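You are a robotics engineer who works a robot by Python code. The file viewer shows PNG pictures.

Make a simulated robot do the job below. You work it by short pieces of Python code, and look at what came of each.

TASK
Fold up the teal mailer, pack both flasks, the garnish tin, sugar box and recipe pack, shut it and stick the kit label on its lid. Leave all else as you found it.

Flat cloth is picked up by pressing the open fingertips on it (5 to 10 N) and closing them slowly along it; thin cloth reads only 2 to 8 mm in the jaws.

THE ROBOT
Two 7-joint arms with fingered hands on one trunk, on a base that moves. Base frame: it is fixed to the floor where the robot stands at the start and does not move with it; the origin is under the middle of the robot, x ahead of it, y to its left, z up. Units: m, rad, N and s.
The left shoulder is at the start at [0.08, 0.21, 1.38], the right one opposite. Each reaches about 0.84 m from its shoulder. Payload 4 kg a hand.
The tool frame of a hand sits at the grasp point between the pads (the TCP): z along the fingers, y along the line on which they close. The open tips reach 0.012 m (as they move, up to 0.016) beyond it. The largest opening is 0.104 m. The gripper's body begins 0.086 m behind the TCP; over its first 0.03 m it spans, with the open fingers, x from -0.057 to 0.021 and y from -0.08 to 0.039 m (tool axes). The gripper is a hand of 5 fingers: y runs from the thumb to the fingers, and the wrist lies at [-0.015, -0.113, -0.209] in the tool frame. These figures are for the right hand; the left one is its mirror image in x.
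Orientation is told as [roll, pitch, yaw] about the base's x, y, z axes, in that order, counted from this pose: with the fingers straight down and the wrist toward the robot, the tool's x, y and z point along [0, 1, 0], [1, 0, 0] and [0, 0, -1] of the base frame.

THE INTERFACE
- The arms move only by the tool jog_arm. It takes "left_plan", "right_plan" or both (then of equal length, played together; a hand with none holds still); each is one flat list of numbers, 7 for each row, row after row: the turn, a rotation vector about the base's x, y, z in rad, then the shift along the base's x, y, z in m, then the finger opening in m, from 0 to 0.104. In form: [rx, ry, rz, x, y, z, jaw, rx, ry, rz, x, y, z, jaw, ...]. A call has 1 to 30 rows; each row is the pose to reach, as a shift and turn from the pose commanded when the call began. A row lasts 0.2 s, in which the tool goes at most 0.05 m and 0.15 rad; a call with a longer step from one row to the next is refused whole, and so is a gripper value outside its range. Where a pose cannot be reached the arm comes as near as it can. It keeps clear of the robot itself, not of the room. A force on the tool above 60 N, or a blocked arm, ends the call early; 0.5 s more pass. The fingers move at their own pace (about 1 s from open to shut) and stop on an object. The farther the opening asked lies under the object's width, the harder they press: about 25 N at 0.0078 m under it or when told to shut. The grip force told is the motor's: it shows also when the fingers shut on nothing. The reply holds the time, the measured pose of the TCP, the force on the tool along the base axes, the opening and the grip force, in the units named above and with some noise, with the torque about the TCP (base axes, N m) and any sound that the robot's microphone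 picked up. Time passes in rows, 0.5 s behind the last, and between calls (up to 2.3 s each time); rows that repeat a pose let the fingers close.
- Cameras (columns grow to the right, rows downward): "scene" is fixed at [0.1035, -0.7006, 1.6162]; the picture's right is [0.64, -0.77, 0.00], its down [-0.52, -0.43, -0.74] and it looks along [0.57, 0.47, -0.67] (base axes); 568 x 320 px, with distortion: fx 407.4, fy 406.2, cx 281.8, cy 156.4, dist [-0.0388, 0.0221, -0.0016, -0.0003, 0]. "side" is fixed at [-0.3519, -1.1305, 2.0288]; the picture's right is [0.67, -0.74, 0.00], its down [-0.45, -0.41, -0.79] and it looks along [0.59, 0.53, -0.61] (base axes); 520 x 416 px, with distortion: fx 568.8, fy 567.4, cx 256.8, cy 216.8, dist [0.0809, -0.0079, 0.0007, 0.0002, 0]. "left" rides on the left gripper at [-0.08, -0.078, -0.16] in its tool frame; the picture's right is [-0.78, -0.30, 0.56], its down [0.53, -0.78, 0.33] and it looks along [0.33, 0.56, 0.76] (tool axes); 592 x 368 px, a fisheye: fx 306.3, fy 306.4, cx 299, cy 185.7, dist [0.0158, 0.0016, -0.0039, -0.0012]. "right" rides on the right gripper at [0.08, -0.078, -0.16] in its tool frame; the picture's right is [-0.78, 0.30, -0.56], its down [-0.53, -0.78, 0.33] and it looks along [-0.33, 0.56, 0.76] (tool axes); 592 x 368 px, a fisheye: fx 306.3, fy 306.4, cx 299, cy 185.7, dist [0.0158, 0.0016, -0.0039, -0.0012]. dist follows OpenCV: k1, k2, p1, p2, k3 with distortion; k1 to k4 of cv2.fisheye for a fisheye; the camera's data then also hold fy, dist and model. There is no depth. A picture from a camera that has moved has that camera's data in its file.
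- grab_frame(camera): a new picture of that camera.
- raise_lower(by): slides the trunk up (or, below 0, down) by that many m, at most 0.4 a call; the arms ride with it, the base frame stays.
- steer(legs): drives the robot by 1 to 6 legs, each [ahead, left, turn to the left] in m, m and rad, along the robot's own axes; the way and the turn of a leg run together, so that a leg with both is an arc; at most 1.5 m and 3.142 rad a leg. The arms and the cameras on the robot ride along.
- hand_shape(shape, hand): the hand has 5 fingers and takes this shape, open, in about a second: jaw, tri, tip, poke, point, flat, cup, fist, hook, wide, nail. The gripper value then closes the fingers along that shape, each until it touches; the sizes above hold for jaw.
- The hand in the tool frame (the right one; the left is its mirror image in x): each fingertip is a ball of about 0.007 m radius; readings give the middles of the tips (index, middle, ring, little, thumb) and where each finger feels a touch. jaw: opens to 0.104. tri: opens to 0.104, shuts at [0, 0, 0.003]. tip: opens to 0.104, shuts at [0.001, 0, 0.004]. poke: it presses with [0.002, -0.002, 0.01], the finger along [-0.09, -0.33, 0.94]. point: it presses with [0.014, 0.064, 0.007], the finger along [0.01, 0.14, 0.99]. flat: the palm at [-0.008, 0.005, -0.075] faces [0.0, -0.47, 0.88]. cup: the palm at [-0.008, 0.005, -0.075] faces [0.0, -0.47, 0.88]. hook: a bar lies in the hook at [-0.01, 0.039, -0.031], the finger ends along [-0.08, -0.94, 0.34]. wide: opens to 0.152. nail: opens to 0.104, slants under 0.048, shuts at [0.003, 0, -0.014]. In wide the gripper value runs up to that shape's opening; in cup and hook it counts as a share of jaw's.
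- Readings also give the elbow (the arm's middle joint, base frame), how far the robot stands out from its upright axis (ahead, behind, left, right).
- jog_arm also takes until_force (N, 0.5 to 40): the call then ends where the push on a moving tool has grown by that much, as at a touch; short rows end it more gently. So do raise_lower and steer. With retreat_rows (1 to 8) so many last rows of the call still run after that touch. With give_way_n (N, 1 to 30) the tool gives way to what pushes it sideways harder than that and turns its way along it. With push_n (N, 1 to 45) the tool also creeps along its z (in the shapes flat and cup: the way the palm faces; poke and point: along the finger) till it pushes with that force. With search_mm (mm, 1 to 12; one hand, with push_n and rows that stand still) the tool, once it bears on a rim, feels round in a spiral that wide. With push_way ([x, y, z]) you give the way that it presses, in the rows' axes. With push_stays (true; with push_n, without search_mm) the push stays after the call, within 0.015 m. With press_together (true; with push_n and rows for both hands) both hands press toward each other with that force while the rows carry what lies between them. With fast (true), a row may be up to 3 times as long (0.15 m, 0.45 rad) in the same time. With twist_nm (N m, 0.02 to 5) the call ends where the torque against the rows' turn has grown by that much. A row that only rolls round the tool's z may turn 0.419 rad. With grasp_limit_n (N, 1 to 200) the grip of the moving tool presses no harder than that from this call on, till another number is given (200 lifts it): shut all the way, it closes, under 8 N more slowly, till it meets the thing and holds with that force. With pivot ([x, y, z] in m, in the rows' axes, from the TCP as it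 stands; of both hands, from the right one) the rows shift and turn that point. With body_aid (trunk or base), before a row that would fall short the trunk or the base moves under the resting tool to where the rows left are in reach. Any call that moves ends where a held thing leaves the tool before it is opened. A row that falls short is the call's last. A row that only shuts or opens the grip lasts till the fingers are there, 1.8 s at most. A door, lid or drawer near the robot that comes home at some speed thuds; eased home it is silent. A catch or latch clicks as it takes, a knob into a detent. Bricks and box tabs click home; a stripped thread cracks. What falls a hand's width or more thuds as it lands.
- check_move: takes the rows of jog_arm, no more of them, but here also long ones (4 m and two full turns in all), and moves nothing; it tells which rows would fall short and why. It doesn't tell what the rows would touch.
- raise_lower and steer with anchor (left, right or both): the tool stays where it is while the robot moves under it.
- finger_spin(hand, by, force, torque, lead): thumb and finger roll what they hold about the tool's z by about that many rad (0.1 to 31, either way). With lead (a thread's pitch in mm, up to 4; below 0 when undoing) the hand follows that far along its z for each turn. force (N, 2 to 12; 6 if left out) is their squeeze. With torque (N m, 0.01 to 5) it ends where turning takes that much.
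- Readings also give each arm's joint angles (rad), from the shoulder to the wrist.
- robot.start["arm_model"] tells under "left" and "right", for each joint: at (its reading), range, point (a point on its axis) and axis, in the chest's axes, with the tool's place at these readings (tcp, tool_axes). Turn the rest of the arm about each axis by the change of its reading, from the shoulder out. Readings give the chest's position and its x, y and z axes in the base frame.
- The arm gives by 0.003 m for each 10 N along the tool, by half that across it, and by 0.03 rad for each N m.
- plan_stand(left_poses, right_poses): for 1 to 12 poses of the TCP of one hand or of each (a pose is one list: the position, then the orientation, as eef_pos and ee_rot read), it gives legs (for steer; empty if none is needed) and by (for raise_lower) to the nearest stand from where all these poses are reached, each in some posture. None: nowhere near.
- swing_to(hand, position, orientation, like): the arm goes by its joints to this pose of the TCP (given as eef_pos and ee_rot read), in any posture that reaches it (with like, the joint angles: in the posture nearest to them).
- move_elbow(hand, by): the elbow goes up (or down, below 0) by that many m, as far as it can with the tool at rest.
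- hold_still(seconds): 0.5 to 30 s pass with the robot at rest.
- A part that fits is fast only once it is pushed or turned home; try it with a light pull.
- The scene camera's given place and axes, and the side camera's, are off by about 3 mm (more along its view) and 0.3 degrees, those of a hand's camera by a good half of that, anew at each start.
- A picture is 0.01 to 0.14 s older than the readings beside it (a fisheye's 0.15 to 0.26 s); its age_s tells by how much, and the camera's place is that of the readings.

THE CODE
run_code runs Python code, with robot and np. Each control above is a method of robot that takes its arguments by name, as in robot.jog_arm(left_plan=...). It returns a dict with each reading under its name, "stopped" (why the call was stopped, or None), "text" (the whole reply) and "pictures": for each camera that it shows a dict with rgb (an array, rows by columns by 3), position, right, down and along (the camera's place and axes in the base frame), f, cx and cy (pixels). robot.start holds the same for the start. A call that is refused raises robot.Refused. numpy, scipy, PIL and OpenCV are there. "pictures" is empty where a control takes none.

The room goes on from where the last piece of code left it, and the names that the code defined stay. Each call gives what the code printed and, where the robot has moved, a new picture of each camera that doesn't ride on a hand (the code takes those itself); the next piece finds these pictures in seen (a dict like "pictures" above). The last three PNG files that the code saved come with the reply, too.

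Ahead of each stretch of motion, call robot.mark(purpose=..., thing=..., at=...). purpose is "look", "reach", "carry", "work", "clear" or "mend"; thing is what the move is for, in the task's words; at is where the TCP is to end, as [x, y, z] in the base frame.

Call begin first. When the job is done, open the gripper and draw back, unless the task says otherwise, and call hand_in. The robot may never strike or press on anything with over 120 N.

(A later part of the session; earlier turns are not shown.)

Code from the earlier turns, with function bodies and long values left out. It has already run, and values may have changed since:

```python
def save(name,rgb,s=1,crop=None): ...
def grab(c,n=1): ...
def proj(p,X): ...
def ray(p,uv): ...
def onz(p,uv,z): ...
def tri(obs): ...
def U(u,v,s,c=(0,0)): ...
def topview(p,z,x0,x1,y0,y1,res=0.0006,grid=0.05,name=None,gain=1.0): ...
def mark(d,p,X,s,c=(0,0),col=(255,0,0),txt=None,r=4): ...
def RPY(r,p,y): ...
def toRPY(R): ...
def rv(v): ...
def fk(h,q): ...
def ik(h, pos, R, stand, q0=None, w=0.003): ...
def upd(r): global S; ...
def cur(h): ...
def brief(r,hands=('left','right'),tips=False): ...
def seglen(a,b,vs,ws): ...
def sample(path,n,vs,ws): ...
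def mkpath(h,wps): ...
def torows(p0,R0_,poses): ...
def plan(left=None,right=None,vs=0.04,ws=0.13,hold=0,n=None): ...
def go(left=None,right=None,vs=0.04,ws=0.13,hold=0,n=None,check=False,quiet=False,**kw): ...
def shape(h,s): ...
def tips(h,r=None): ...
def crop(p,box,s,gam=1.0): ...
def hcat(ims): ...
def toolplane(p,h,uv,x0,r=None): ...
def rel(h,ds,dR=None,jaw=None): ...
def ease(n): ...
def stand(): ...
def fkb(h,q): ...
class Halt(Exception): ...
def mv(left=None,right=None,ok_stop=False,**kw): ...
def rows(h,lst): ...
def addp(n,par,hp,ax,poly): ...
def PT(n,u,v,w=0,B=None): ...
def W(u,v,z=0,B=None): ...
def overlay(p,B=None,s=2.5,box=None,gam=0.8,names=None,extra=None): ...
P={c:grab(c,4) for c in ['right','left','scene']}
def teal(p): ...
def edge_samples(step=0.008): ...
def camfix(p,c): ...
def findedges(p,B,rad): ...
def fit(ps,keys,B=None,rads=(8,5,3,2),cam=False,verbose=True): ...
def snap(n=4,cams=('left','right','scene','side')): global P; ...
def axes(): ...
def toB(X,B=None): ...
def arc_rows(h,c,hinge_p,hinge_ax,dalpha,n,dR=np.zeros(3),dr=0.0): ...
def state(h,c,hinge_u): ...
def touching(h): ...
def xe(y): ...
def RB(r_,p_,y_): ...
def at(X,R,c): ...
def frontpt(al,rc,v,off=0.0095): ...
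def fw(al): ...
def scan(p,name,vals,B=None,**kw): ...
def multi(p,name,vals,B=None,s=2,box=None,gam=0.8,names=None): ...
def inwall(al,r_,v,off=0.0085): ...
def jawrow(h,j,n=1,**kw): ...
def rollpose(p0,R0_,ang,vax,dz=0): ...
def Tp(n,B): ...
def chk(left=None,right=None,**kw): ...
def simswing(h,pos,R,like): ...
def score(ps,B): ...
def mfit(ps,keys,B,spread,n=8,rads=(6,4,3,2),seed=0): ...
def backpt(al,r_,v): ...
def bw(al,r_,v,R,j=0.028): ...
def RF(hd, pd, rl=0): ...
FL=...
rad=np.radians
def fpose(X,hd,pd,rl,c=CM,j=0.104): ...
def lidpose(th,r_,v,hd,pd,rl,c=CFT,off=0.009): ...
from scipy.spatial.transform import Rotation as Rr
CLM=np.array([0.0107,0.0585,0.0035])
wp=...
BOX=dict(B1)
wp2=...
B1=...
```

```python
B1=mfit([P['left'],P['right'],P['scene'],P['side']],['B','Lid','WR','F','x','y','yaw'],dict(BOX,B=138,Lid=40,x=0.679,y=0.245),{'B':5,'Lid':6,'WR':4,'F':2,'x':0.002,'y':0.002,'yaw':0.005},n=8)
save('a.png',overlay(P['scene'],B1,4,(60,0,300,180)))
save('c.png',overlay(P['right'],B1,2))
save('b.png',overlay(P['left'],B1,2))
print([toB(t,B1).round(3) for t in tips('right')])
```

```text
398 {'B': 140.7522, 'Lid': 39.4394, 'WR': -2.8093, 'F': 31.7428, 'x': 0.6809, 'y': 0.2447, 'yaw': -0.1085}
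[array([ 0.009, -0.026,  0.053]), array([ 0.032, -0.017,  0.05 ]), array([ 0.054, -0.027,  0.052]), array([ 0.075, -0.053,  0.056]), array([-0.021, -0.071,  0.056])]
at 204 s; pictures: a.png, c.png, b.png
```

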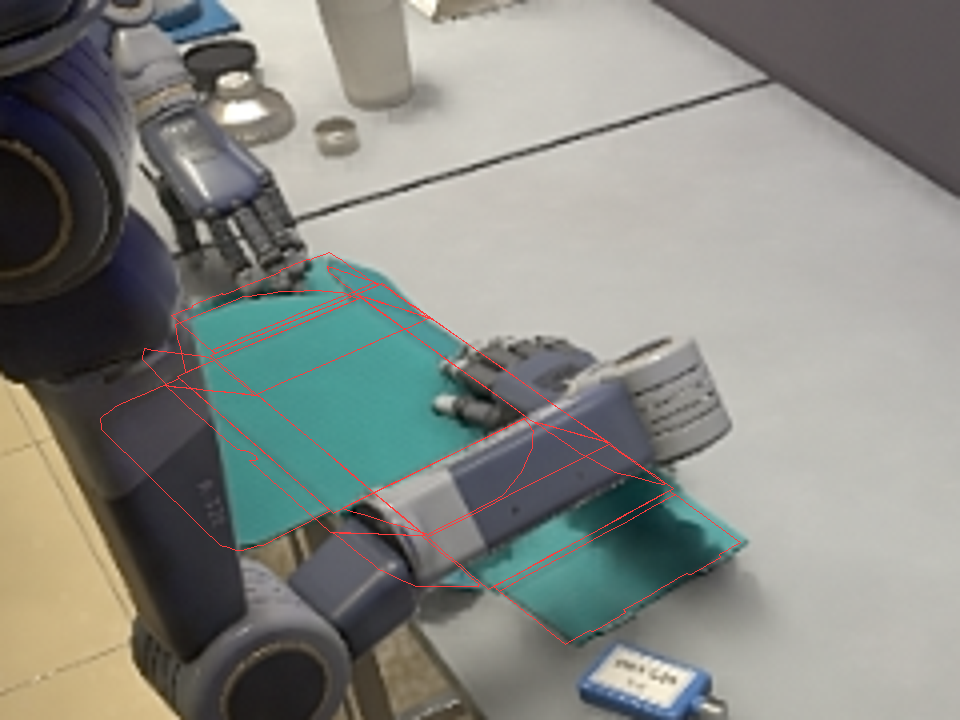

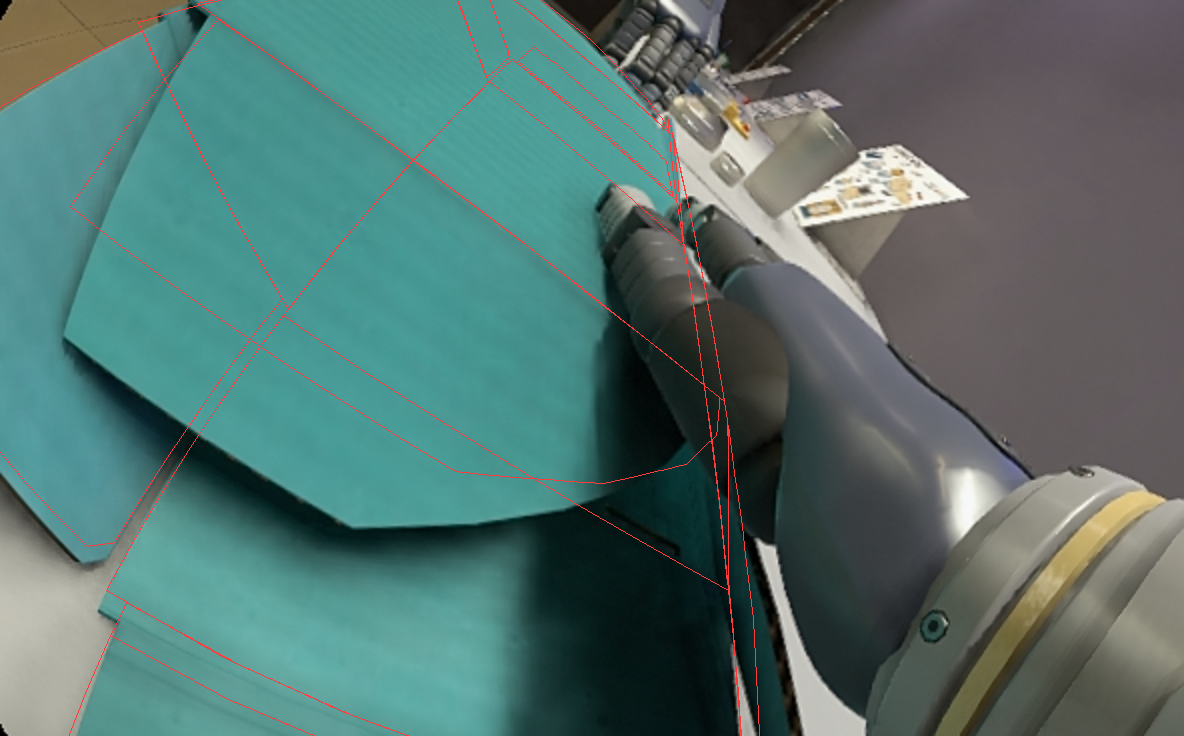

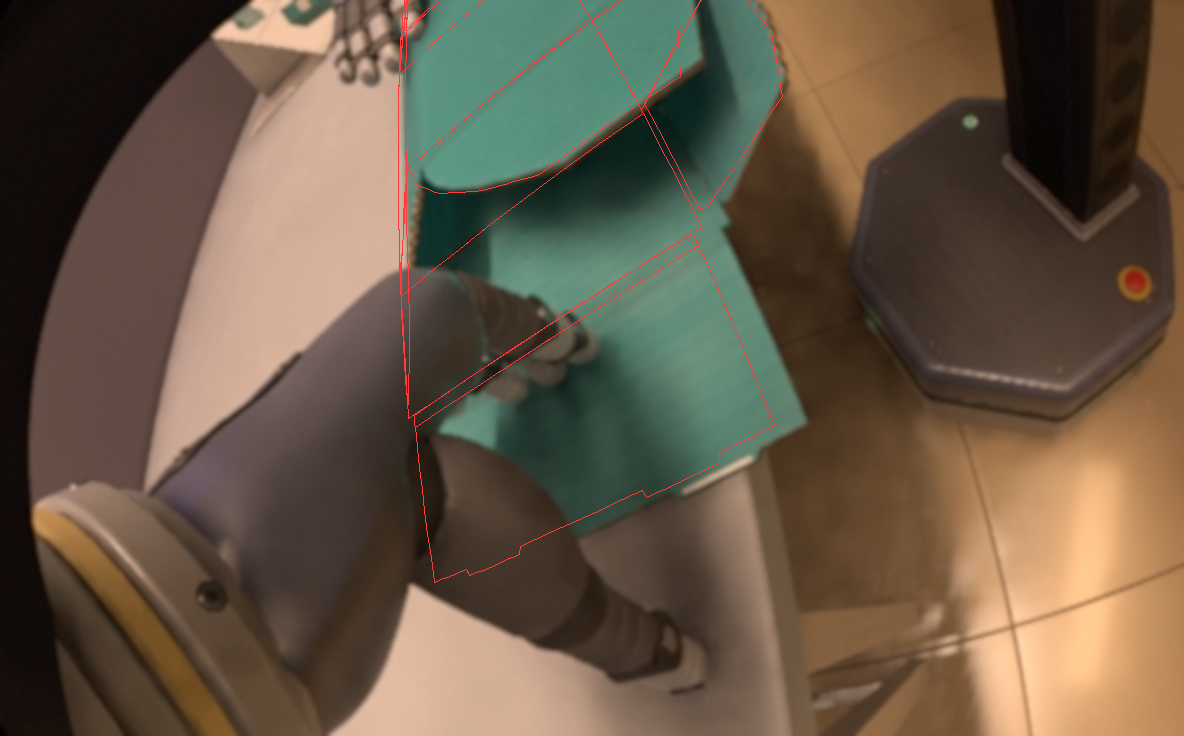

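```python
BOX.update(x=0.6795,y=0.245,yaw=-0.095)
wp3=[lidpose(140,0.122,-0.072,81,8,-7),lidpose(115,0.128,-0.078,81,6,-10),lidpose(90,0.13,-0.085,80,4,-12),lidpose(68,0.13,-0.092,78,4,-14)]
robot.mark(purpose='clear',thing='mailer back wall',at=wp3[-1][0].tolist())
mv(right=wp3,vs=0.03,ws=0.08,hold=2)
snap(3)
B1=mfit([P['left'],P['right'],P['scene'],P['side']],['B','Lid','WR','F','x','y','yaw'],dict(BOX,B=68,Lid=12,WR=25,F=40),{'B':5,'Lid':6,'WR':4,'F':2,'x':0.002,'y':0.002,'yaw':0.005},n=8)
save('a.png',overlay(P['scene'],B1,4,(60,0,300,180)))
save('c.png',overlay(P['right'],B1,2))
save('b.png',overlay(P['left'],B1,2))
print([toB(t,B1).round(3) for t in tips('right')])
```

```text
t 206.5 stopped: None
  right [0.8614 0.1011 0.9434] rot [-0.281 -0.381  1.487] F [-0.5 -0.4 -0.4] T [-0.03 -0.01 -0.01] op 0.0962 g 0.1 q [ 0.44  0.64 -0.45  1.06  1.29 -1.36 -1.66]
  > left_mean force: [-1.42, -8.19, 30.58]
  > left_still pressing with: 30
  > left_touch: [-, [0.0086, 0.0615, 0.0113], -, -, -]
  > right_mean force: [-0.04, -0.18, -0.2]
  > right joints allow a turn about the tool's z of: [4.538, -1.745]
  > stops so far: 3
460 {'B': 69.1967, 'Lid': 16.8336, 'WR': 24.6982, 'F': 34.9271, 'x': 0.6794, 'y': 0.244, 'yaw': -0.0837}
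[array([ 0.175, -0.045,  0.114]), array([ 0.197, -0.037,  0.12 ]), array([ 0.218, -0.049,  0.127]), array([ 0.236, -0.076,  0.134]), array([ 0.14 , -0.087,  0.113])]
at 206 s; pictures: scene, side, a.png, c.png, b.png
```

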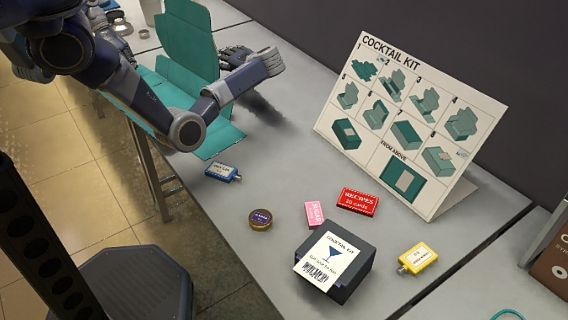

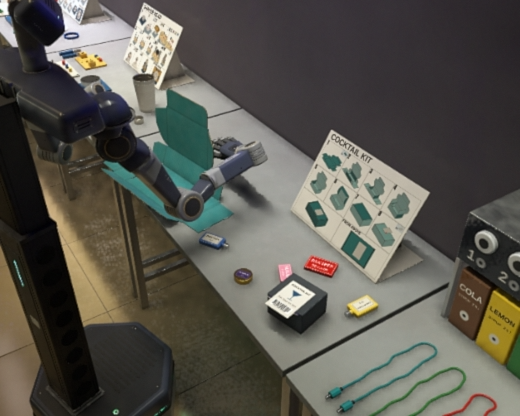

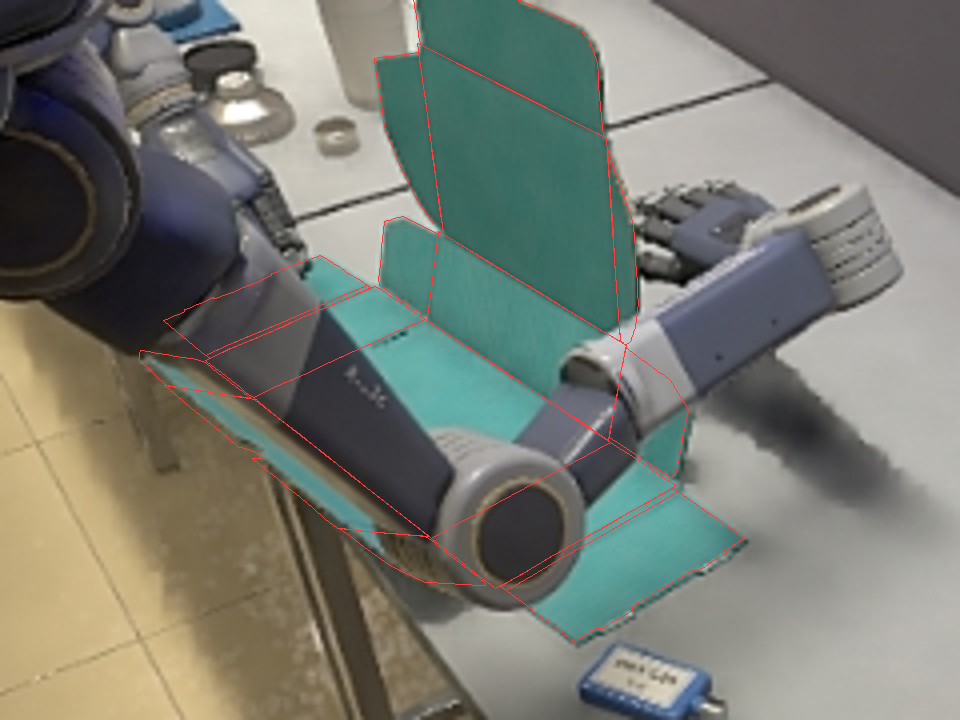

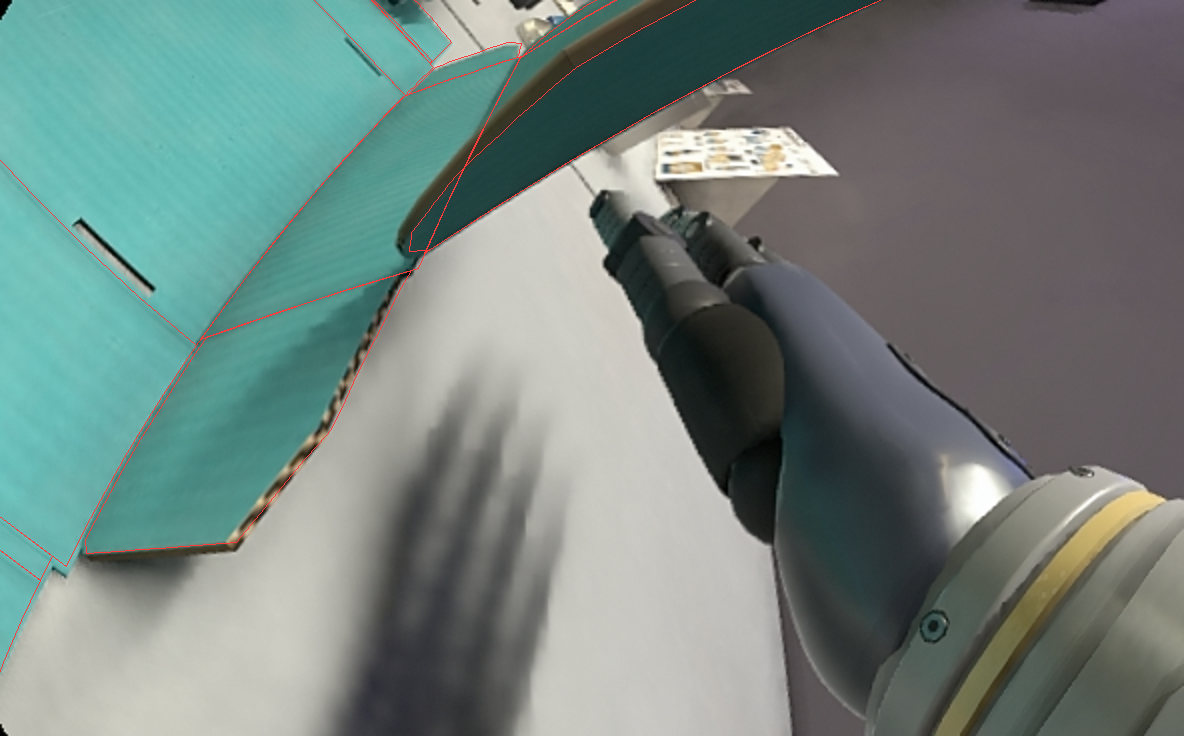

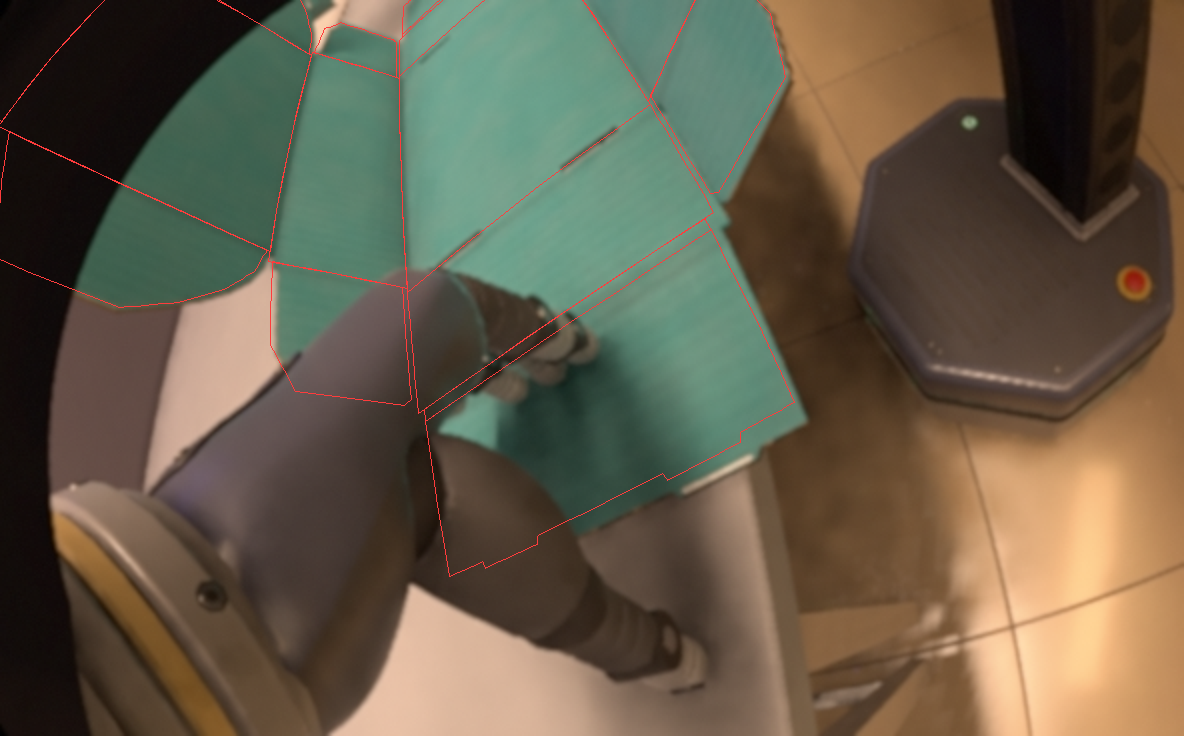

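```python
BOX=dict(B1); BOX.update(y=0.245,yaw=-0.088)
def wallframe(which,ang):
    # returns hinge u, up dir along wall, inward normal (box coords)
    a=rad(ang); s=1 if which=='B' else -1
    up=np.array([s*np.cos(a),0,np.sin(a)]); nin=np.array([-s*np.sin(a),0,np.cos(a)])
    return np.array([s*0.0805,0,0]),up,nin
def earpt(which,side,wall,psi,d,h,off=0.0095):
    o,up,nin=wallframe(which,wall); sv=np.array([0,side,0.]); p=rad(psi)
    e=sv*np.cos(p)+nin*np.sin(p); nout=sv*np.sin(p)-nin*np.cos(p)
    X=o+sv*0.1225+up*h+e*d+nout*off
    return W(*X)
def jtips(h,j):
    s=1 if h=='right' else -1
    y=j/2+0.007
    return np.array([s*0.006,y,0.004]),np.array([0,-y-0.001,0.003])
CIj,CTj=jtips('right',0.05)
Re=RB(0.30,0,0.15); print(Re.round(2))
st=stand(); st2=(st[0],st[1],st[2],1.45)
for psi,d,wl in [(-3,0.09,69),(0,0.06,69),(45,0.056,84),(90,0.052,72),(138,0.066,62)]:
    X=earpt('B',-1,wl,psi,d,0.03); p=at(X,Re,CIj); print(psi,toB(X,BOX).round(3),p.round(3),[np.round(x,2) for x in ik('right',p,Re,st2)])
Rf=RB(0.25,0,0.45)
for psi,d,wl in [(0,0.06,69),(45,0.056,84),(90,0.052,72),(138,0.066,62)]:
    X=earpt('F',-1,wl,psi,d,0.03); p=at(X,Rf,CTj); print(psi,toB(X,BOX).round(3),p.round(3),[np.round(x,2) for x in ik('right',p,Rf,st2)])
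for al in (30,90,138):
    o,up,nin=wallframe('F',al); X=W(*(o+up*0.065-nin*0.0095+[0,-0.08,0])); Rw=RB(0.1,-0.2,0.4); p=at(X,Rw,CTj); print(al,p.round(3),[np.round(x,2) for x in ik('right',p,Rw,st2)])
```

```text
[[-0.06  1.   -0.02]
 [ 0.95  0.06  0.29]
 [ 0.3  -0.   -0.96]]
-3 [ 0.105 -0.212  0.023] [0.733 0.016 0.908] [array([ 0.14,  0.  ,  0.14,  1.34,  0.59, -0.87, -0.52]), np.float64(0.0), np.float64(0.0), array([0.34, 0.02, 1.15])]
0 [ 0.1   -0.182  0.025] [0.732 0.046 0.91 ] [array([ 0.09, -0.03,  0.09,  1.38,  0.54, -0.82, -0.4 ]), np.float64(0.0), np.float64(0.0), array([0.33, 0.02, 1.15])]
45 [ 0.051 -0.169  0.033] [0.684 0.063 0.918] [array([ 0.04, -0.2 ,  0.08,  1.54,  0.52, -0.79, -0.33]), np.float64(0.0), np.float64(0.0), array([0.28, 0.02, 1.16])]
90 [ 0.04  -0.132  0.045] [0.676 0.101 0.93 ] [array([-0.01, -0.23, -0.01,  1.61,  0.38, -0.75, -0.13]), np.float64(0.0), np.float64(0.0), array([0.27, 0.01, 1.16])]
138 [ 0.049 -0.08   0.051] [0.69  0.152 0.936] [array([-0.08, -0.17, -0.14,  1.58,  0.18, -0.73,  0.16]), np.float64(0.0), np.float64(0.0), array([0.29, 0.  , 1.16])]
0 [-0.1   -0.182  0.025] [0.595 0.083 0.911] [array([-0.03, -0.4 ,  0.13,  1.66,  0.69, -0.84, -0.71]), np.float64(0.0), np.float64(0.0), array([0.22, 0.01, 1.18])]
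45 [-0.051 -0.169  0.033] [0.645 0.092 0.919] [array([ 0.  , -0.25,  0.08,  1.59,  0.6 , -0.9 , -0.62]), np.float64(0.0), np.float64(0.0), array([0.27, 0.01, 1.16])]
90 [-0.04  -0.132  0.045] [0.659 0.128 0.931] [array([-0.05, -0.2 , -0.01,  1.6 ,  0.49, -0.87, -0.43]), np.float64(0.0), np.float64(0.0), array([0.28, 0.01, 1.16])]
138 [-0.049 -0.08   0.051] [0.654 0.181 0.936] [array([-0.14, -0.19, -0.13,  1.61,  0.33, -0.81, -0.17]), np.float64(0.0), np.float64(0.0), array([ 0.28, -0.  ,  1.16])]
30 [0.562 0.187 0.917] [array([-0.  , -0.61, -0.35,  1.67, -0.15, -0.25,  0.05]), np.float64(0.0), np.float64(0.0), array([0.17, 0.  , 1.21])]
90 [0.613 0.183 0.957] [array([-0.12, -0.47, -0.28,  1.78, -0.11, -0.47,  0.11]), np.float64(0.0), np.float64(0.0), array([ 0.21, -0.01,  1.19])]
138 [0.664 0.178 0.943] [array([-0.16, -0.3 , -0.21,  1.64,  0.01, -0.5 ,  0.04]), np.float64(0.0), np.float64(0.0), array([ 0.25, -0.01,  1.17])]
at 206 s; pictures: none, as the robot has not moved
```

```python
pr,Rr0=cur('right'); pl,Rl=cur('left')
ex,ey,ez=axes()
Rl3=RB(0,-0.03,-np.pi/2); pl3=at(W(0.022,0.035,0.0105),Rl3,CLM)
Xpre=earpt('B',-1,69,-4,0.115,0.035); ppre=at(Xpre,Re,CIj)
print(pl3,ppre)
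robot.mark(purpose='reach',thing='mailer back right ear',at=ppre.tolist())
Rm=(Rr.from_matrix(Rr0)*Rr.from_rotvec(0.35*(Rr.from_matrix(Rr0).inv()*Rr.from_matrix(Re)).as_rotvec())).as_matrix()
mv(left=[(pl+[0,-0.005,0.022],Rl,0.104),(pl3+[0,0.02,0.018],Rl3,0.104),(pl3+[0,0,0.003],Rl3,0.104)],
   right=[(pr+[-0.015,-0.085,0.0],Rr0,0.104),(pr+[-0.055,-0.125,0.02],Rm,0.104),(ppre+[0,-0.03,0.06],Re,0.104)],vs=0.04)
shape('right','jaw')
r=robot.raise_lower(by=0.11,anchor='both'); upd(r)
r=robot.jog_arm(left_plan=[0,0,0,0,0,0,0.104]*5,push_n=30,push_stays=True); upd(r); brief(r)
snap(3)
save('a.png',overlay(P['scene'],BOX,4,(60,0,300,180)))
save('c.png',overlay(P['right'],BOX,2))
```

```text
[0.6989 0.3372 0.8952] [ 0.7361 -0.0091  0.9115]
t 209.9 stopped: None
  left [0.7003 0.3445 0.8948] rot [-0.008  0.005 -1.641] F [-1.1  8.1 18.9] T [-0.66 -0.14 -0.03] op 0.093 g 0.0 q [ 0.37  0.35 -0.42  1.49  0.8  -1.78 -1.43]
  right [ 0.7387 -0.0368  0.9722] rot [0.304 0.    0.063] F [ 0.  -0.1 -0.6] T [0.03 0.03 0.02] op 0.0962 g 0.1 q [ 0.78  0.24 -0.35  1.85  0.59 -1.55 -0.22]
  > left_touch: [-, [0.0085, 0.0487, 0.0113], -, -, -]
  > left joints allow a turn about the tool's z of: [2.269, -2.793]
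  > right joints allow a turn about the tool's z of: [1.222, -3.142]
  > stops so far: 3
jaw 0.0997 [[0.0058, 0.0577, 0.0029], [-0.0104, 0.0614, 0.0046], [-0.0277, 0.0634, -0.0011], [-0.045, 0.0605, -0.0218], [0.009, -0.054, 0.0042]]
t 214.7 stopped: None
  left [0.7002 0.3361 0.8924] rot [ 0.004 -0.026 -1.653] F [-1.  -5.2 30.6] T [-1.64 -0.1  -0.05] op 0.1017 g 0.1 q [ 0.37  0.31 -0.45  1.16  0.81 -1.49 -1.69]
  right [ 0.7367 -0.0386  0.9716] rot [0.306 0.    0.062] F [0.9 0.5 0.2] T [ 0.   -0.03  0.03] op 0.1029 g 0.0 q [ 0.82  0.09 -0.38  1.61  0.58 -1.25 -0.45]
  > left_mean force: [-0.81, -5.67, 27.45]
  > left_still pressing with: 30
  > left_touch: [-, [0.0089, 0.0619, 0.0108], -, -, [0.0, -0.0601, 0.0081]]
  > right_mean force: [0.03, -0.26, 0.01]
  > left joints allow a turn about the tool's z of: [1.92, -4.189]
  > stops so far: 3
at 215 s; pictures: scene, side, a.png, c.png
```

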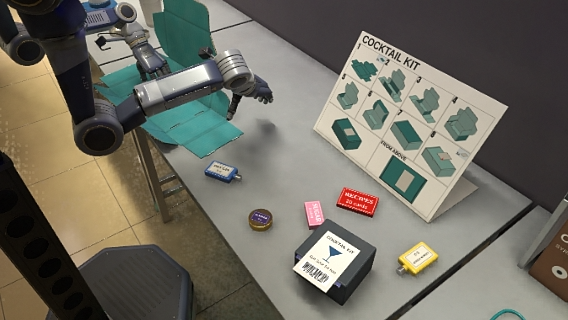

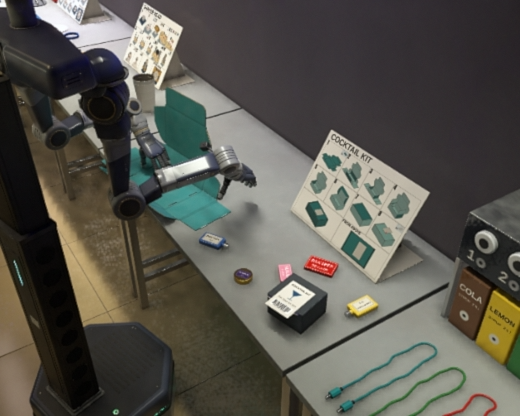

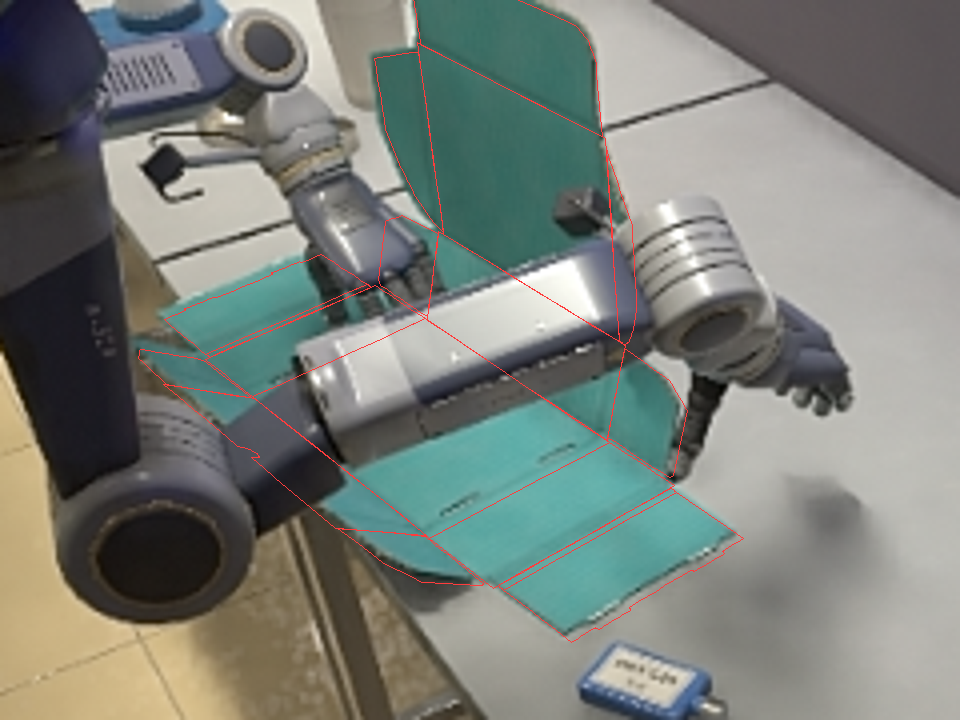

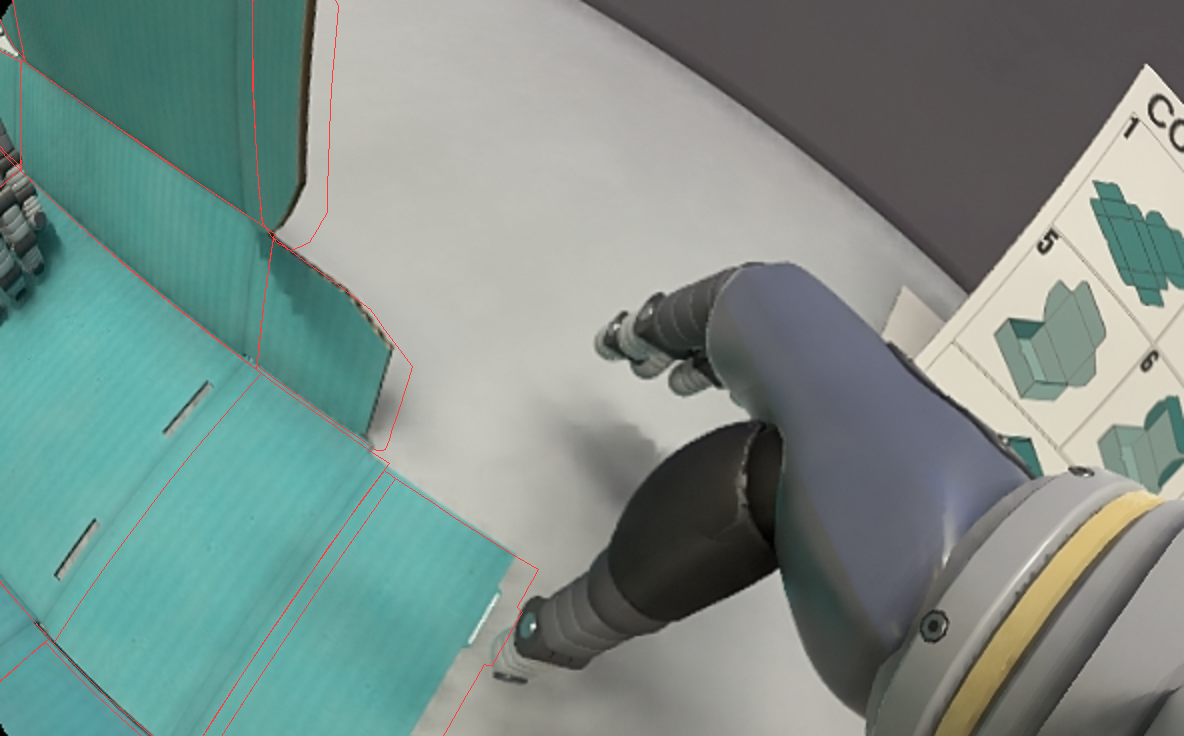

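```python
BOX=mfit([P['left'],P['right'],P['scene'],P['side']],['B','Lid','WR','F','x','y','yaw'],dict(BOX,y=0.252),{'B':1,'Lid':2,'WR':3,'F':2,'x':0.002,'y':0.002,'yaw':0.005},n=4)
Re=RB(0.30,0,0.12)
def ew(which,side,wl,psi,d,R_,c,j,h=0.03,off=0.0095): return (at(earpt(which,side,wl,psi,d,h,off),R_,c),R_,j)
pre=[ew('B',-1,69,0,0.10,Re,CIj,0.05,0.032,0.018),ew('B',-1,69,0,0.06,Re,CIj,0.05,0.032,0.016)]
robot.mark(purpose='reach',thing='mailer back right ear',at=pre[-1][0].tolist())
mv(right=pre,vs=0.03)
sw=[ew('B',-1,wl,psi,d,Re,CIj,0.05,0.032) for wl,psi,d in [(74,10,0.06),(82,25,0.059),(84,45,0.057),(78,65,0.055),(72,90,0.053),(67,110,0.056),(64,125,0.061),(62,136,0.065)]]
robot.mark(purpose='work',thing='mailer back right ear',at=sw[-1][0].tolist())
mv(right=sw,vs=0.012,hold=2)
snap(3)
Bq=mfit([P['right'],P['scene'],P['side']],['B','Lid','EBR'],dict(BOX,B=62,EBR=130),{'B':3,'Lid':2,'EBR':6},n=5)
save('a.png',overlay(P['scene'],Bq,4,(60,0,300,180)))
save('c.png',overlay(P['right'],Bq,2))
print([toB(t,BOX).round(3) for t in tips('right')])
```

```text
436 {'B': 67.7332, 'Lid': 16.9596, 'WR': 25.785, 'F': 41.524, 'x': 0.6794, 'y': 0.2577, 'yaw': -0.0824}
t 216.9 stopped: None
  right [0.7416 0.0584 0.9109] rot [0.303 0.    0.038] F [ 0.2 -0.1 -0.9] T [ 0.01 -0.02  0.  ] op 0.0499 g 0.1 q [ 0.65 -0.03 -0.5   1.52  0.43 -0.92 -0.25]
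  > left_still pressing with: 30
  > left_touch: [-, [0.009, 0.0627, 0.0111], -, -, [0.0001, -0.0602, 0.0076]]
  > right joints allow a turn about the tool's z of: [3.142, -2.793]
  > stops so far: 3
t 220.1 stopped: None
  right [0.6891 0.1626 0.9366] rot [0.295 0.005 0.035] F [-0.2 -0.5  0.6] T [ 0.01 -0.04 -0.01] op 0.0494 g 0.0 q [ 0.65 -0.25 -0.77  1.71  0.07 -0.87  0.08]
  > left_mean force: [-0.71, -6.48, 30.78]
  > left_still pressing with: 30
  > left_touch: [-, [0.0092, 0.0627, 0.0114], -, -, [-0.0028, -0.0623, 0.0074]]
  > right_mean force: [-0.3, -0.17, 0.38]
  > right_touch: [[0.0114, 0.0393, 0.0052], -, -, -, -]
  > right joints allow a turn about the tool's z of: [1.745, -3.665]
  > stops so far: 3
407 {'B': 61.8485, 'Lid': 19.1874, 'EBR': 135.2591}
[array([ 0.048, -0.084,  0.051]), array([ 0.05 , -0.1  ,  0.047]), array([ 0.054, -0.116,  0.046]), array([ 0.057, -0.133,  0.052]), array([-0.016, -0.097,  0.051])]
at 220 s; pictures: scene, side, a.png, c.png
```

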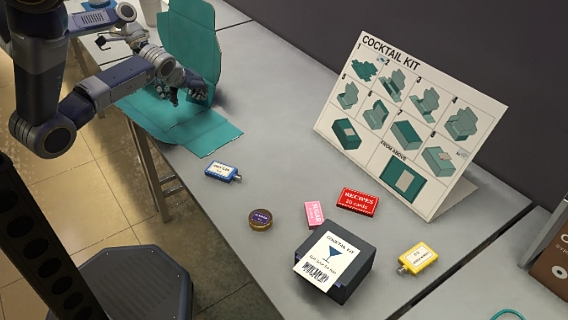

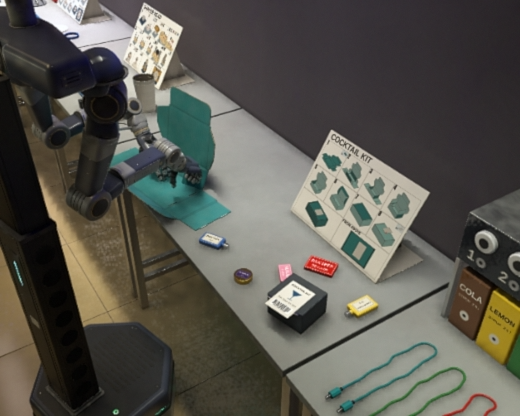

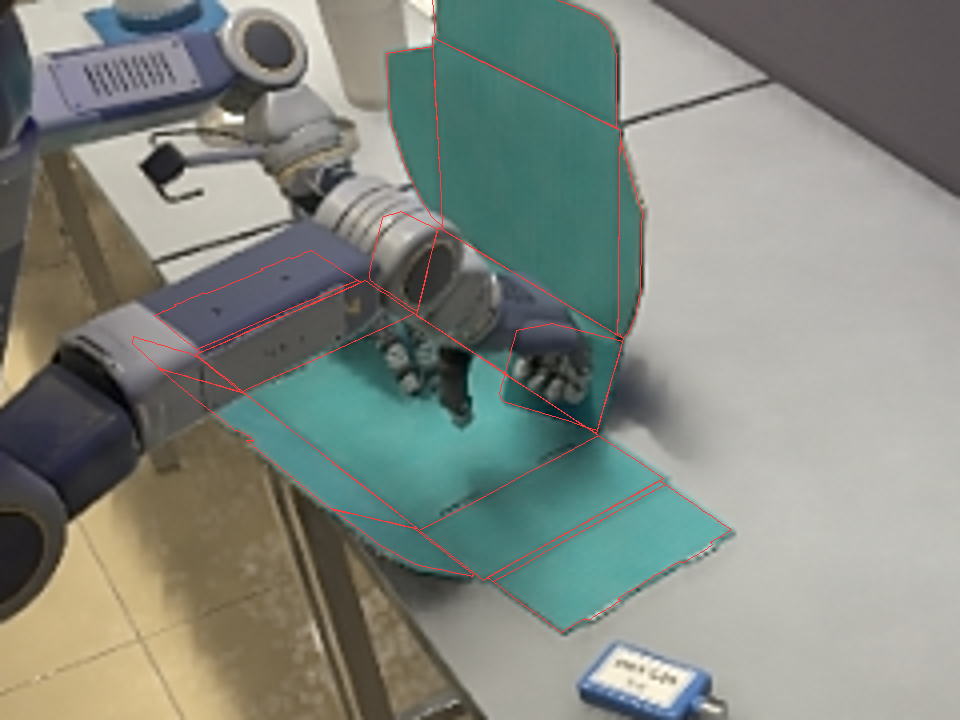

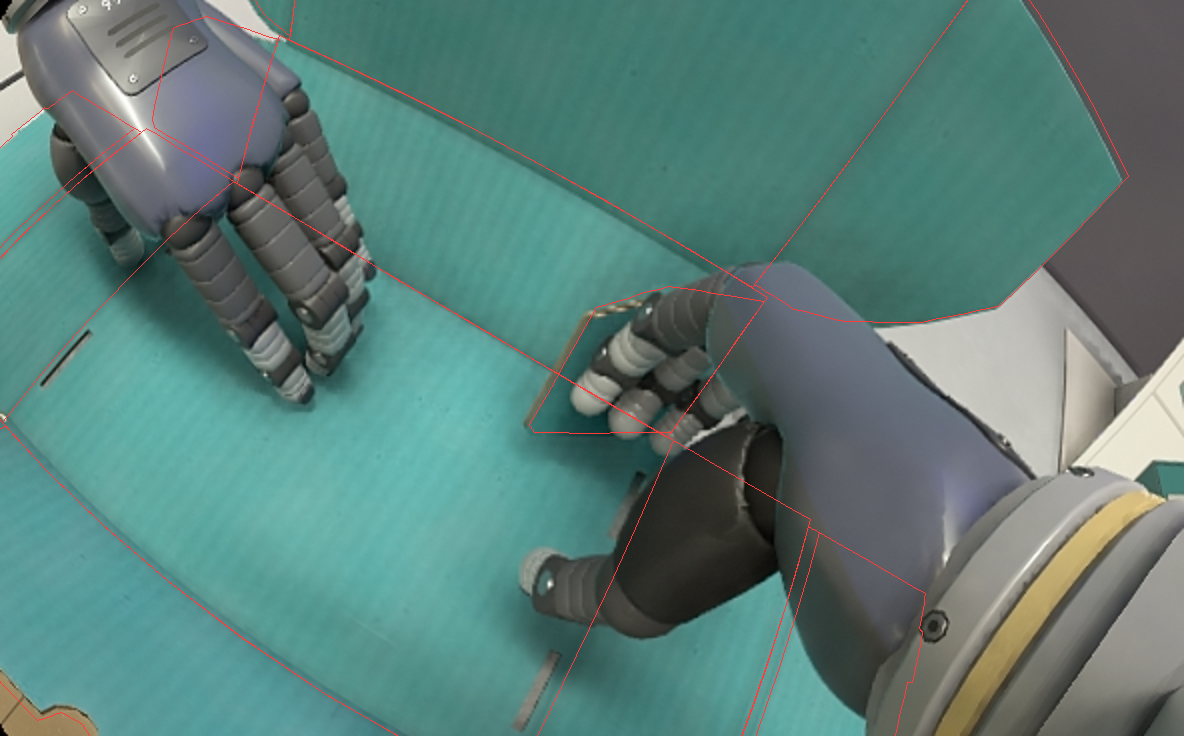

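```python
CIj3,CTj3=jtips('right',0.04)
def fww(al,r_,v,off,pit,j=0.04,yaw=0.3,roll=0.15):
    o,up,nin=wallframe('F',al); X=W(*(o+up*r_-nin*off+[0,v,0])); R_=RB(roll,pit,yaw); return (at(X,R_,CTj3),R_,j)
out=[ew('B',-1,66,105,0.062,Re,CIj,0.05,0.034),ew('B',-1,68,72,0.07,Re,CIj,0.05,0.038,0.012)]
Rw0=RB(0.15,-0.35,0.3)
mid=[(at(W(-0.10,-0.13,0.085),RB(0.22,-0.15,0.22),CTj3),RB(0.22,-0.15,0.22),0.045),(at(W(-0.162,-0.08,0.072),Rw0,CTj3),Rw0,0.04),fww(41,0.083,-0.075,0.022,-0.35)]
fold=[fww(45,0.074,-0.075,0.014,-0.35),fww(65,0.068,-0.075,0.012,-0.22),fww(90,0.063,-0.075,0.0105,-0.05),fww(112,0.062,-0.075,0.0095,0.05),fww(130,0.062,-0.075,0.0095,0.1)]
print(chk(right=out+mid+fold,vs=0.04))
robot.mark(purpose='reach',thing='mailer front wall',at=mid[-1][0].tolist())
mv(right=out+mid,vs=0.03)
snap(2,('right','scene'))
save('c.png',overlay(P['right'],dict(BOX,EBR=68),2))
robot.mark(purpose='work',thing='mailer front wall',at=fold[-1][0].tolist())
mv(right=fold,vs=0.016)
mv(right=[fww(146,0.062,-0.075,0.0095,0.1)],vs=0.005,until_force=4,ok_stop=True)
snap(3)
Bq=mfit([P['right'],P['scene'],P['side']],['B','Lid','EBR','F'],dict(BOX,F=138,EBR=68),{'B':3,'Lid':2,'EBR':6,'F':4},n=5)
save('a.png',overlay(P['scene'],Bq,4,(60,0,300,180)))
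save('b.png',overlay(P['right'],Bq,2))
```

```text
12 rows: every row is in reach
True
t 225.0 stopped: None
  right [0.5409 0.2021 0.9318] rot [ 0.151 -0.354  0.221] F [ 0.5 -0.2  0.9] T [ 0.01 -0.01  0.01] op 0.0394 g 0.0 q [ 0.14 -0.84 -0.41  1.79  0.4  -0.02 -0.61]
  > left_still pressing with: 30
  > left_touch: [-, [0.0082, 0.0616, 0.0117], -, -, [-0.0046, -0.0619, 0.0084]]
  > right joints allow a turn about the tool's z of: [0.175, -3.491]
  > stops so far: 3
t 227.6 stopped: None
  right [0.6529 0.1921 0.9387] rot [0.143 0.102 0.21 ] F [-3.5  1.3  0.9] T [-0.03  0.02 -0.03] op 0.0414 g 0.2 q [ 0.69 -0.26 -0.97  1.75 -0.11 -1.05  0.08]
  > left_still pressing with: 30
  > left_touch: [-, [0.009, 0.0617, 0.0111], -, -, [-0.0039, -0.0607, 0.0086]]
  > right_touch: [-, -, -, -, [-0.0006, -0.0245, 0.0054]]
  > right joints allow a turn about the tool's z of: [1.92, -3.665]
  > stops so far: 3
t 229.0 stopped: stopped in row 4 (right hand): the force on the tool changed by as much as was asked; the commanded pose now lies on the row's line, as far along as the tool got
  right [0.6595 0.1907 0.9307] rot [0.151 0.114 0.216] F [-4.3  0.   1.8] T [ 0.01  0.05 -0.03] op 0.039 g 0.0 q [ 0.7  -0.2  -1.    1.71 -0.07 -1.06  0.1 ]
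  > left_still pressing with: 30
  > left_touch: [-, [0.0089, 0.0613, 0.0111], -, -, [-0.0034, -0.0617, 0.008]]
  > right_touch: [-, -, -, -, [-0.0015, -0.0229, 0.0064]]
  > right joints allow a turn about the tool's z of: [1.92, -3.491]
  > stops so far: 3
  > stopped in row 4 (right hand): the force on the tool changed by as much as was asked; the commanded pose now lies on the row's line, as far along as the tool got
587 {'B': 61.1474, 'Lid': 18.1913, 'EBR': 69.9777, 'F': 134.0647}
at 229 s; pictures: scene, side, c.png, a.png, b.png
```

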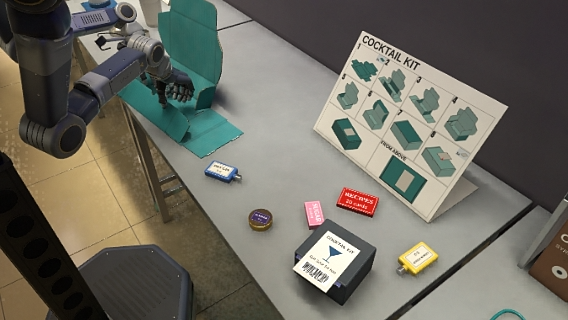

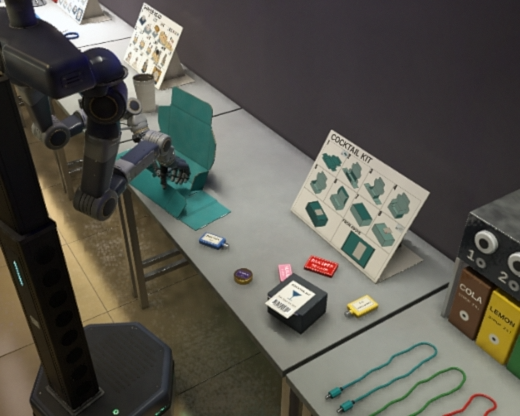

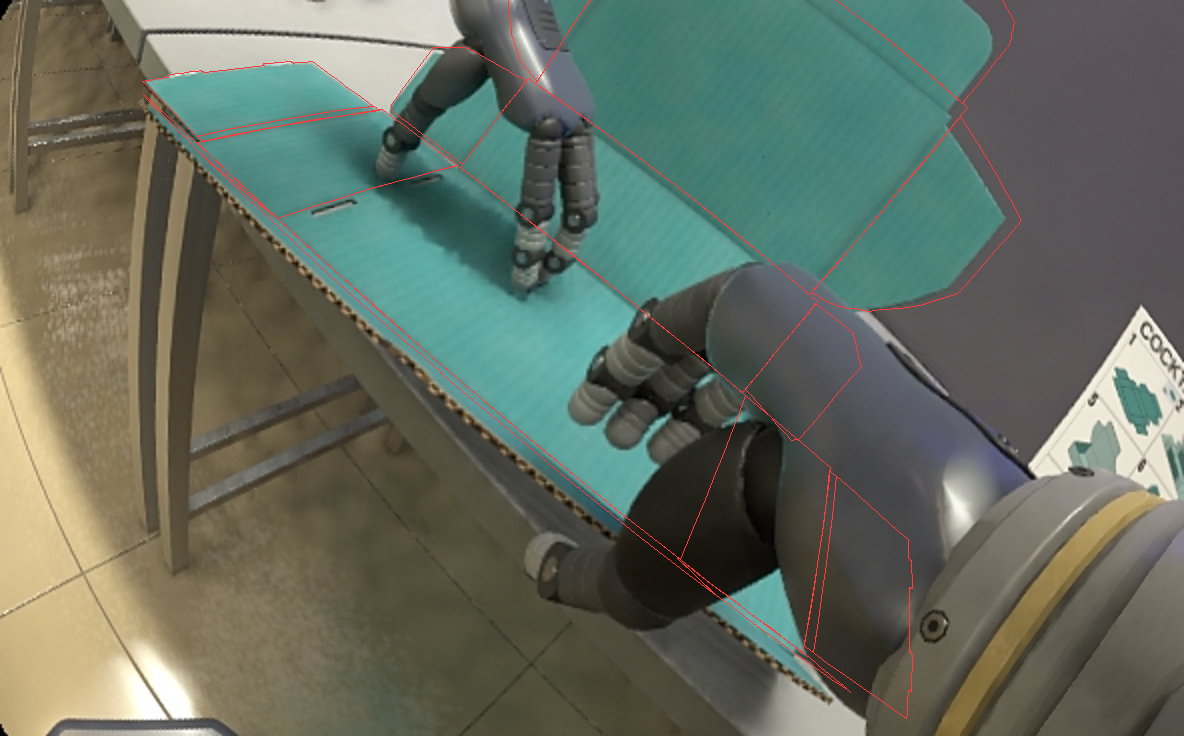

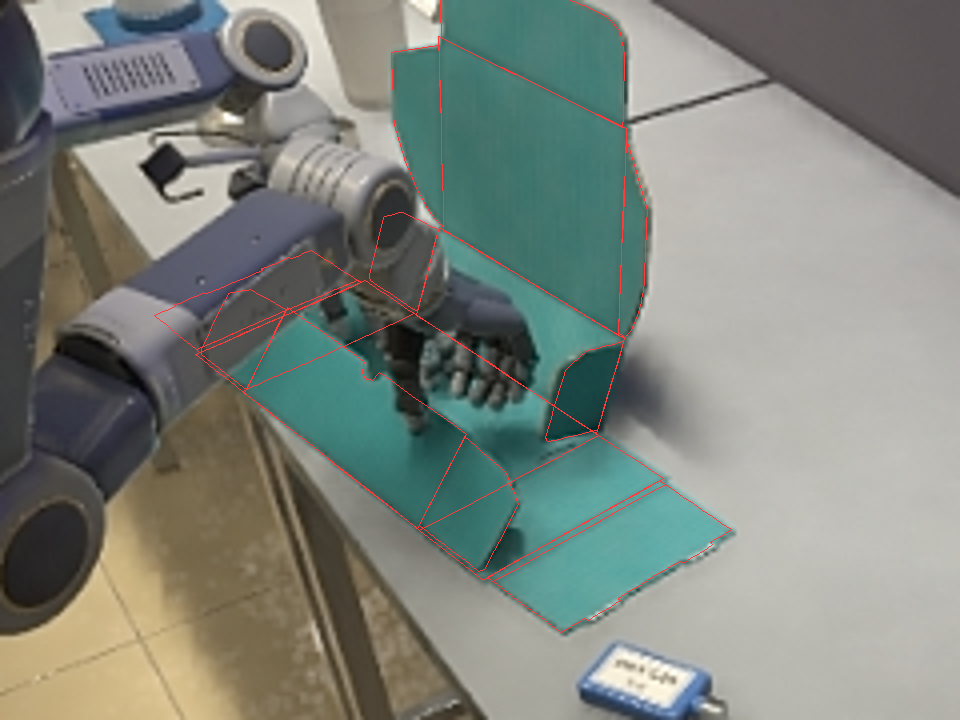

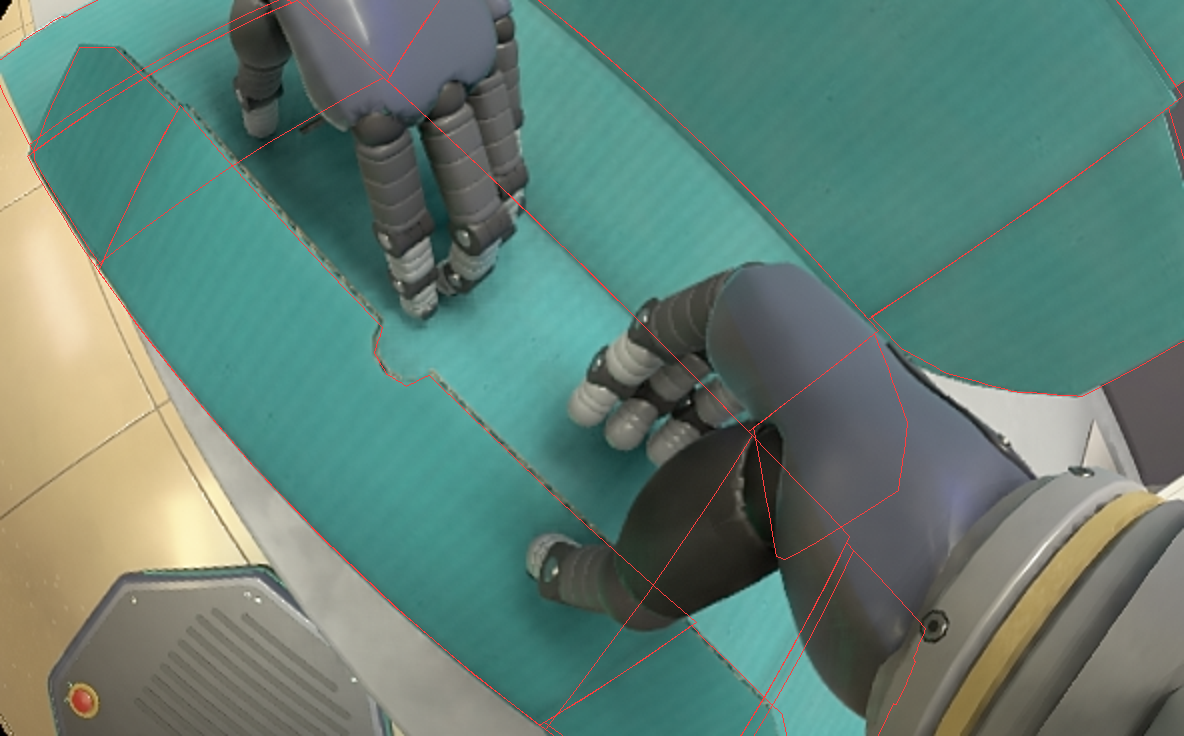

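```python
BOX.update(B=61.5,Lid=18,EBR=70,F=68)
CIj2,CTj2=jtips('right',0.032)
Rf=RB(0.27,-0.25,0.35)
back=[fww(112,0.06,-0.09,0.0095,0.0),fww(88,0.052,-0.125,0.0105,-0.15,0.036,0.33,0.2),ew('F',-1,70,0,0.058,Rf,CTj2,0.032,0.034,0.012)]
sw=[ew('F',-1,wl,psi,d,Rf,CTj2,0.032,0.032) for wl,psi,d in [(76,10,0.06),(83,25,0.059),(85,45,0.057),(79,65,0.055),(73,90,0.053),(68,110,0.056),(65,125,0.061),(63,137,0.065)]]
print(chk(right=back+sw,vs=0.03))
robot.mark(purpose='work',thing='mailer front right ear',at=sw[-1][0].tolist())
mv(right=back,vs=0.025)
snap(2,('right','scene'))
save('c.png',overlay(P['right'],BOX,2))
mv(right=sw,vs=0.012,hold=2)
snap(3)
Bq=mfit([P['right'],P['scene'],P['side']],['B','Lid','EBR','F','EFR'],dict(BOX,F=63,EFR=135),{'B':2,'Lid':2,'EBR':3,'F':4,'EFR':5},n=5)
save('a.png',overlay(P['scene'],Bq,4,(60,0,300,180)))
save('b.png',overlay(P['right'],Bq,2))
```

```text
10 rows: every row is in reach
True
t 233.2 stopped: None
  right [0.5855 0.0921 0.9176] rot [ 0.268 -0.265  0.27 ] F [-0.5  0.1  1. ] T [-0.01  0.01 -0.01] op 0.0315 g 0.1 q [ 0.04 -0.63  0.1   1.79  1.12 -0.62 -1.08]
  > left_still pressing with: 30
  > left_touch: [-, [0.0093, 0.0611, 0.0108], -, -, [-0.0042, -0.0619, 0.0082]]
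  > right joints allow a turn about the tool's z of: [0.349, -2.269]
  > stops so far: 3
t 237.2 stopped: None
  right [0.6454 0.1866 0.946 ] rot [ 0.269 -0.252  0.271] F [ 1.5 -0.7  0.3] T [0.03 0.   0.01] op 0.0329 g 0.0 q [ 0.15 -0.43 -0.32  1.79  0.43 -0.55 -0.39]
  > left_mean force: [-0.79, -5.41, 30.13]
  > left_still pressing with: 30
  > left_touch: [-, [0.009, 0.0625, 0.0105], -, -, [-0.0033, -0.062, 0.0085]]
  > right_mean force: [0.65, -0.08, -0.12]
  > right_touch: [-, -, -, -, [0.0056, -0.0266, 0.0119]]
  > right joints allow a turn about the tool's z of: [0.349, -3.316]
  > stops so far: 3
592 {'B': 60.657, 'Lid': 17.8588, 'EBR': 70.154, 'F': 70.7118, 'EFR': 142.1134}
at 238 s; pictures: scene, side, c.png, a.png, b.png
```

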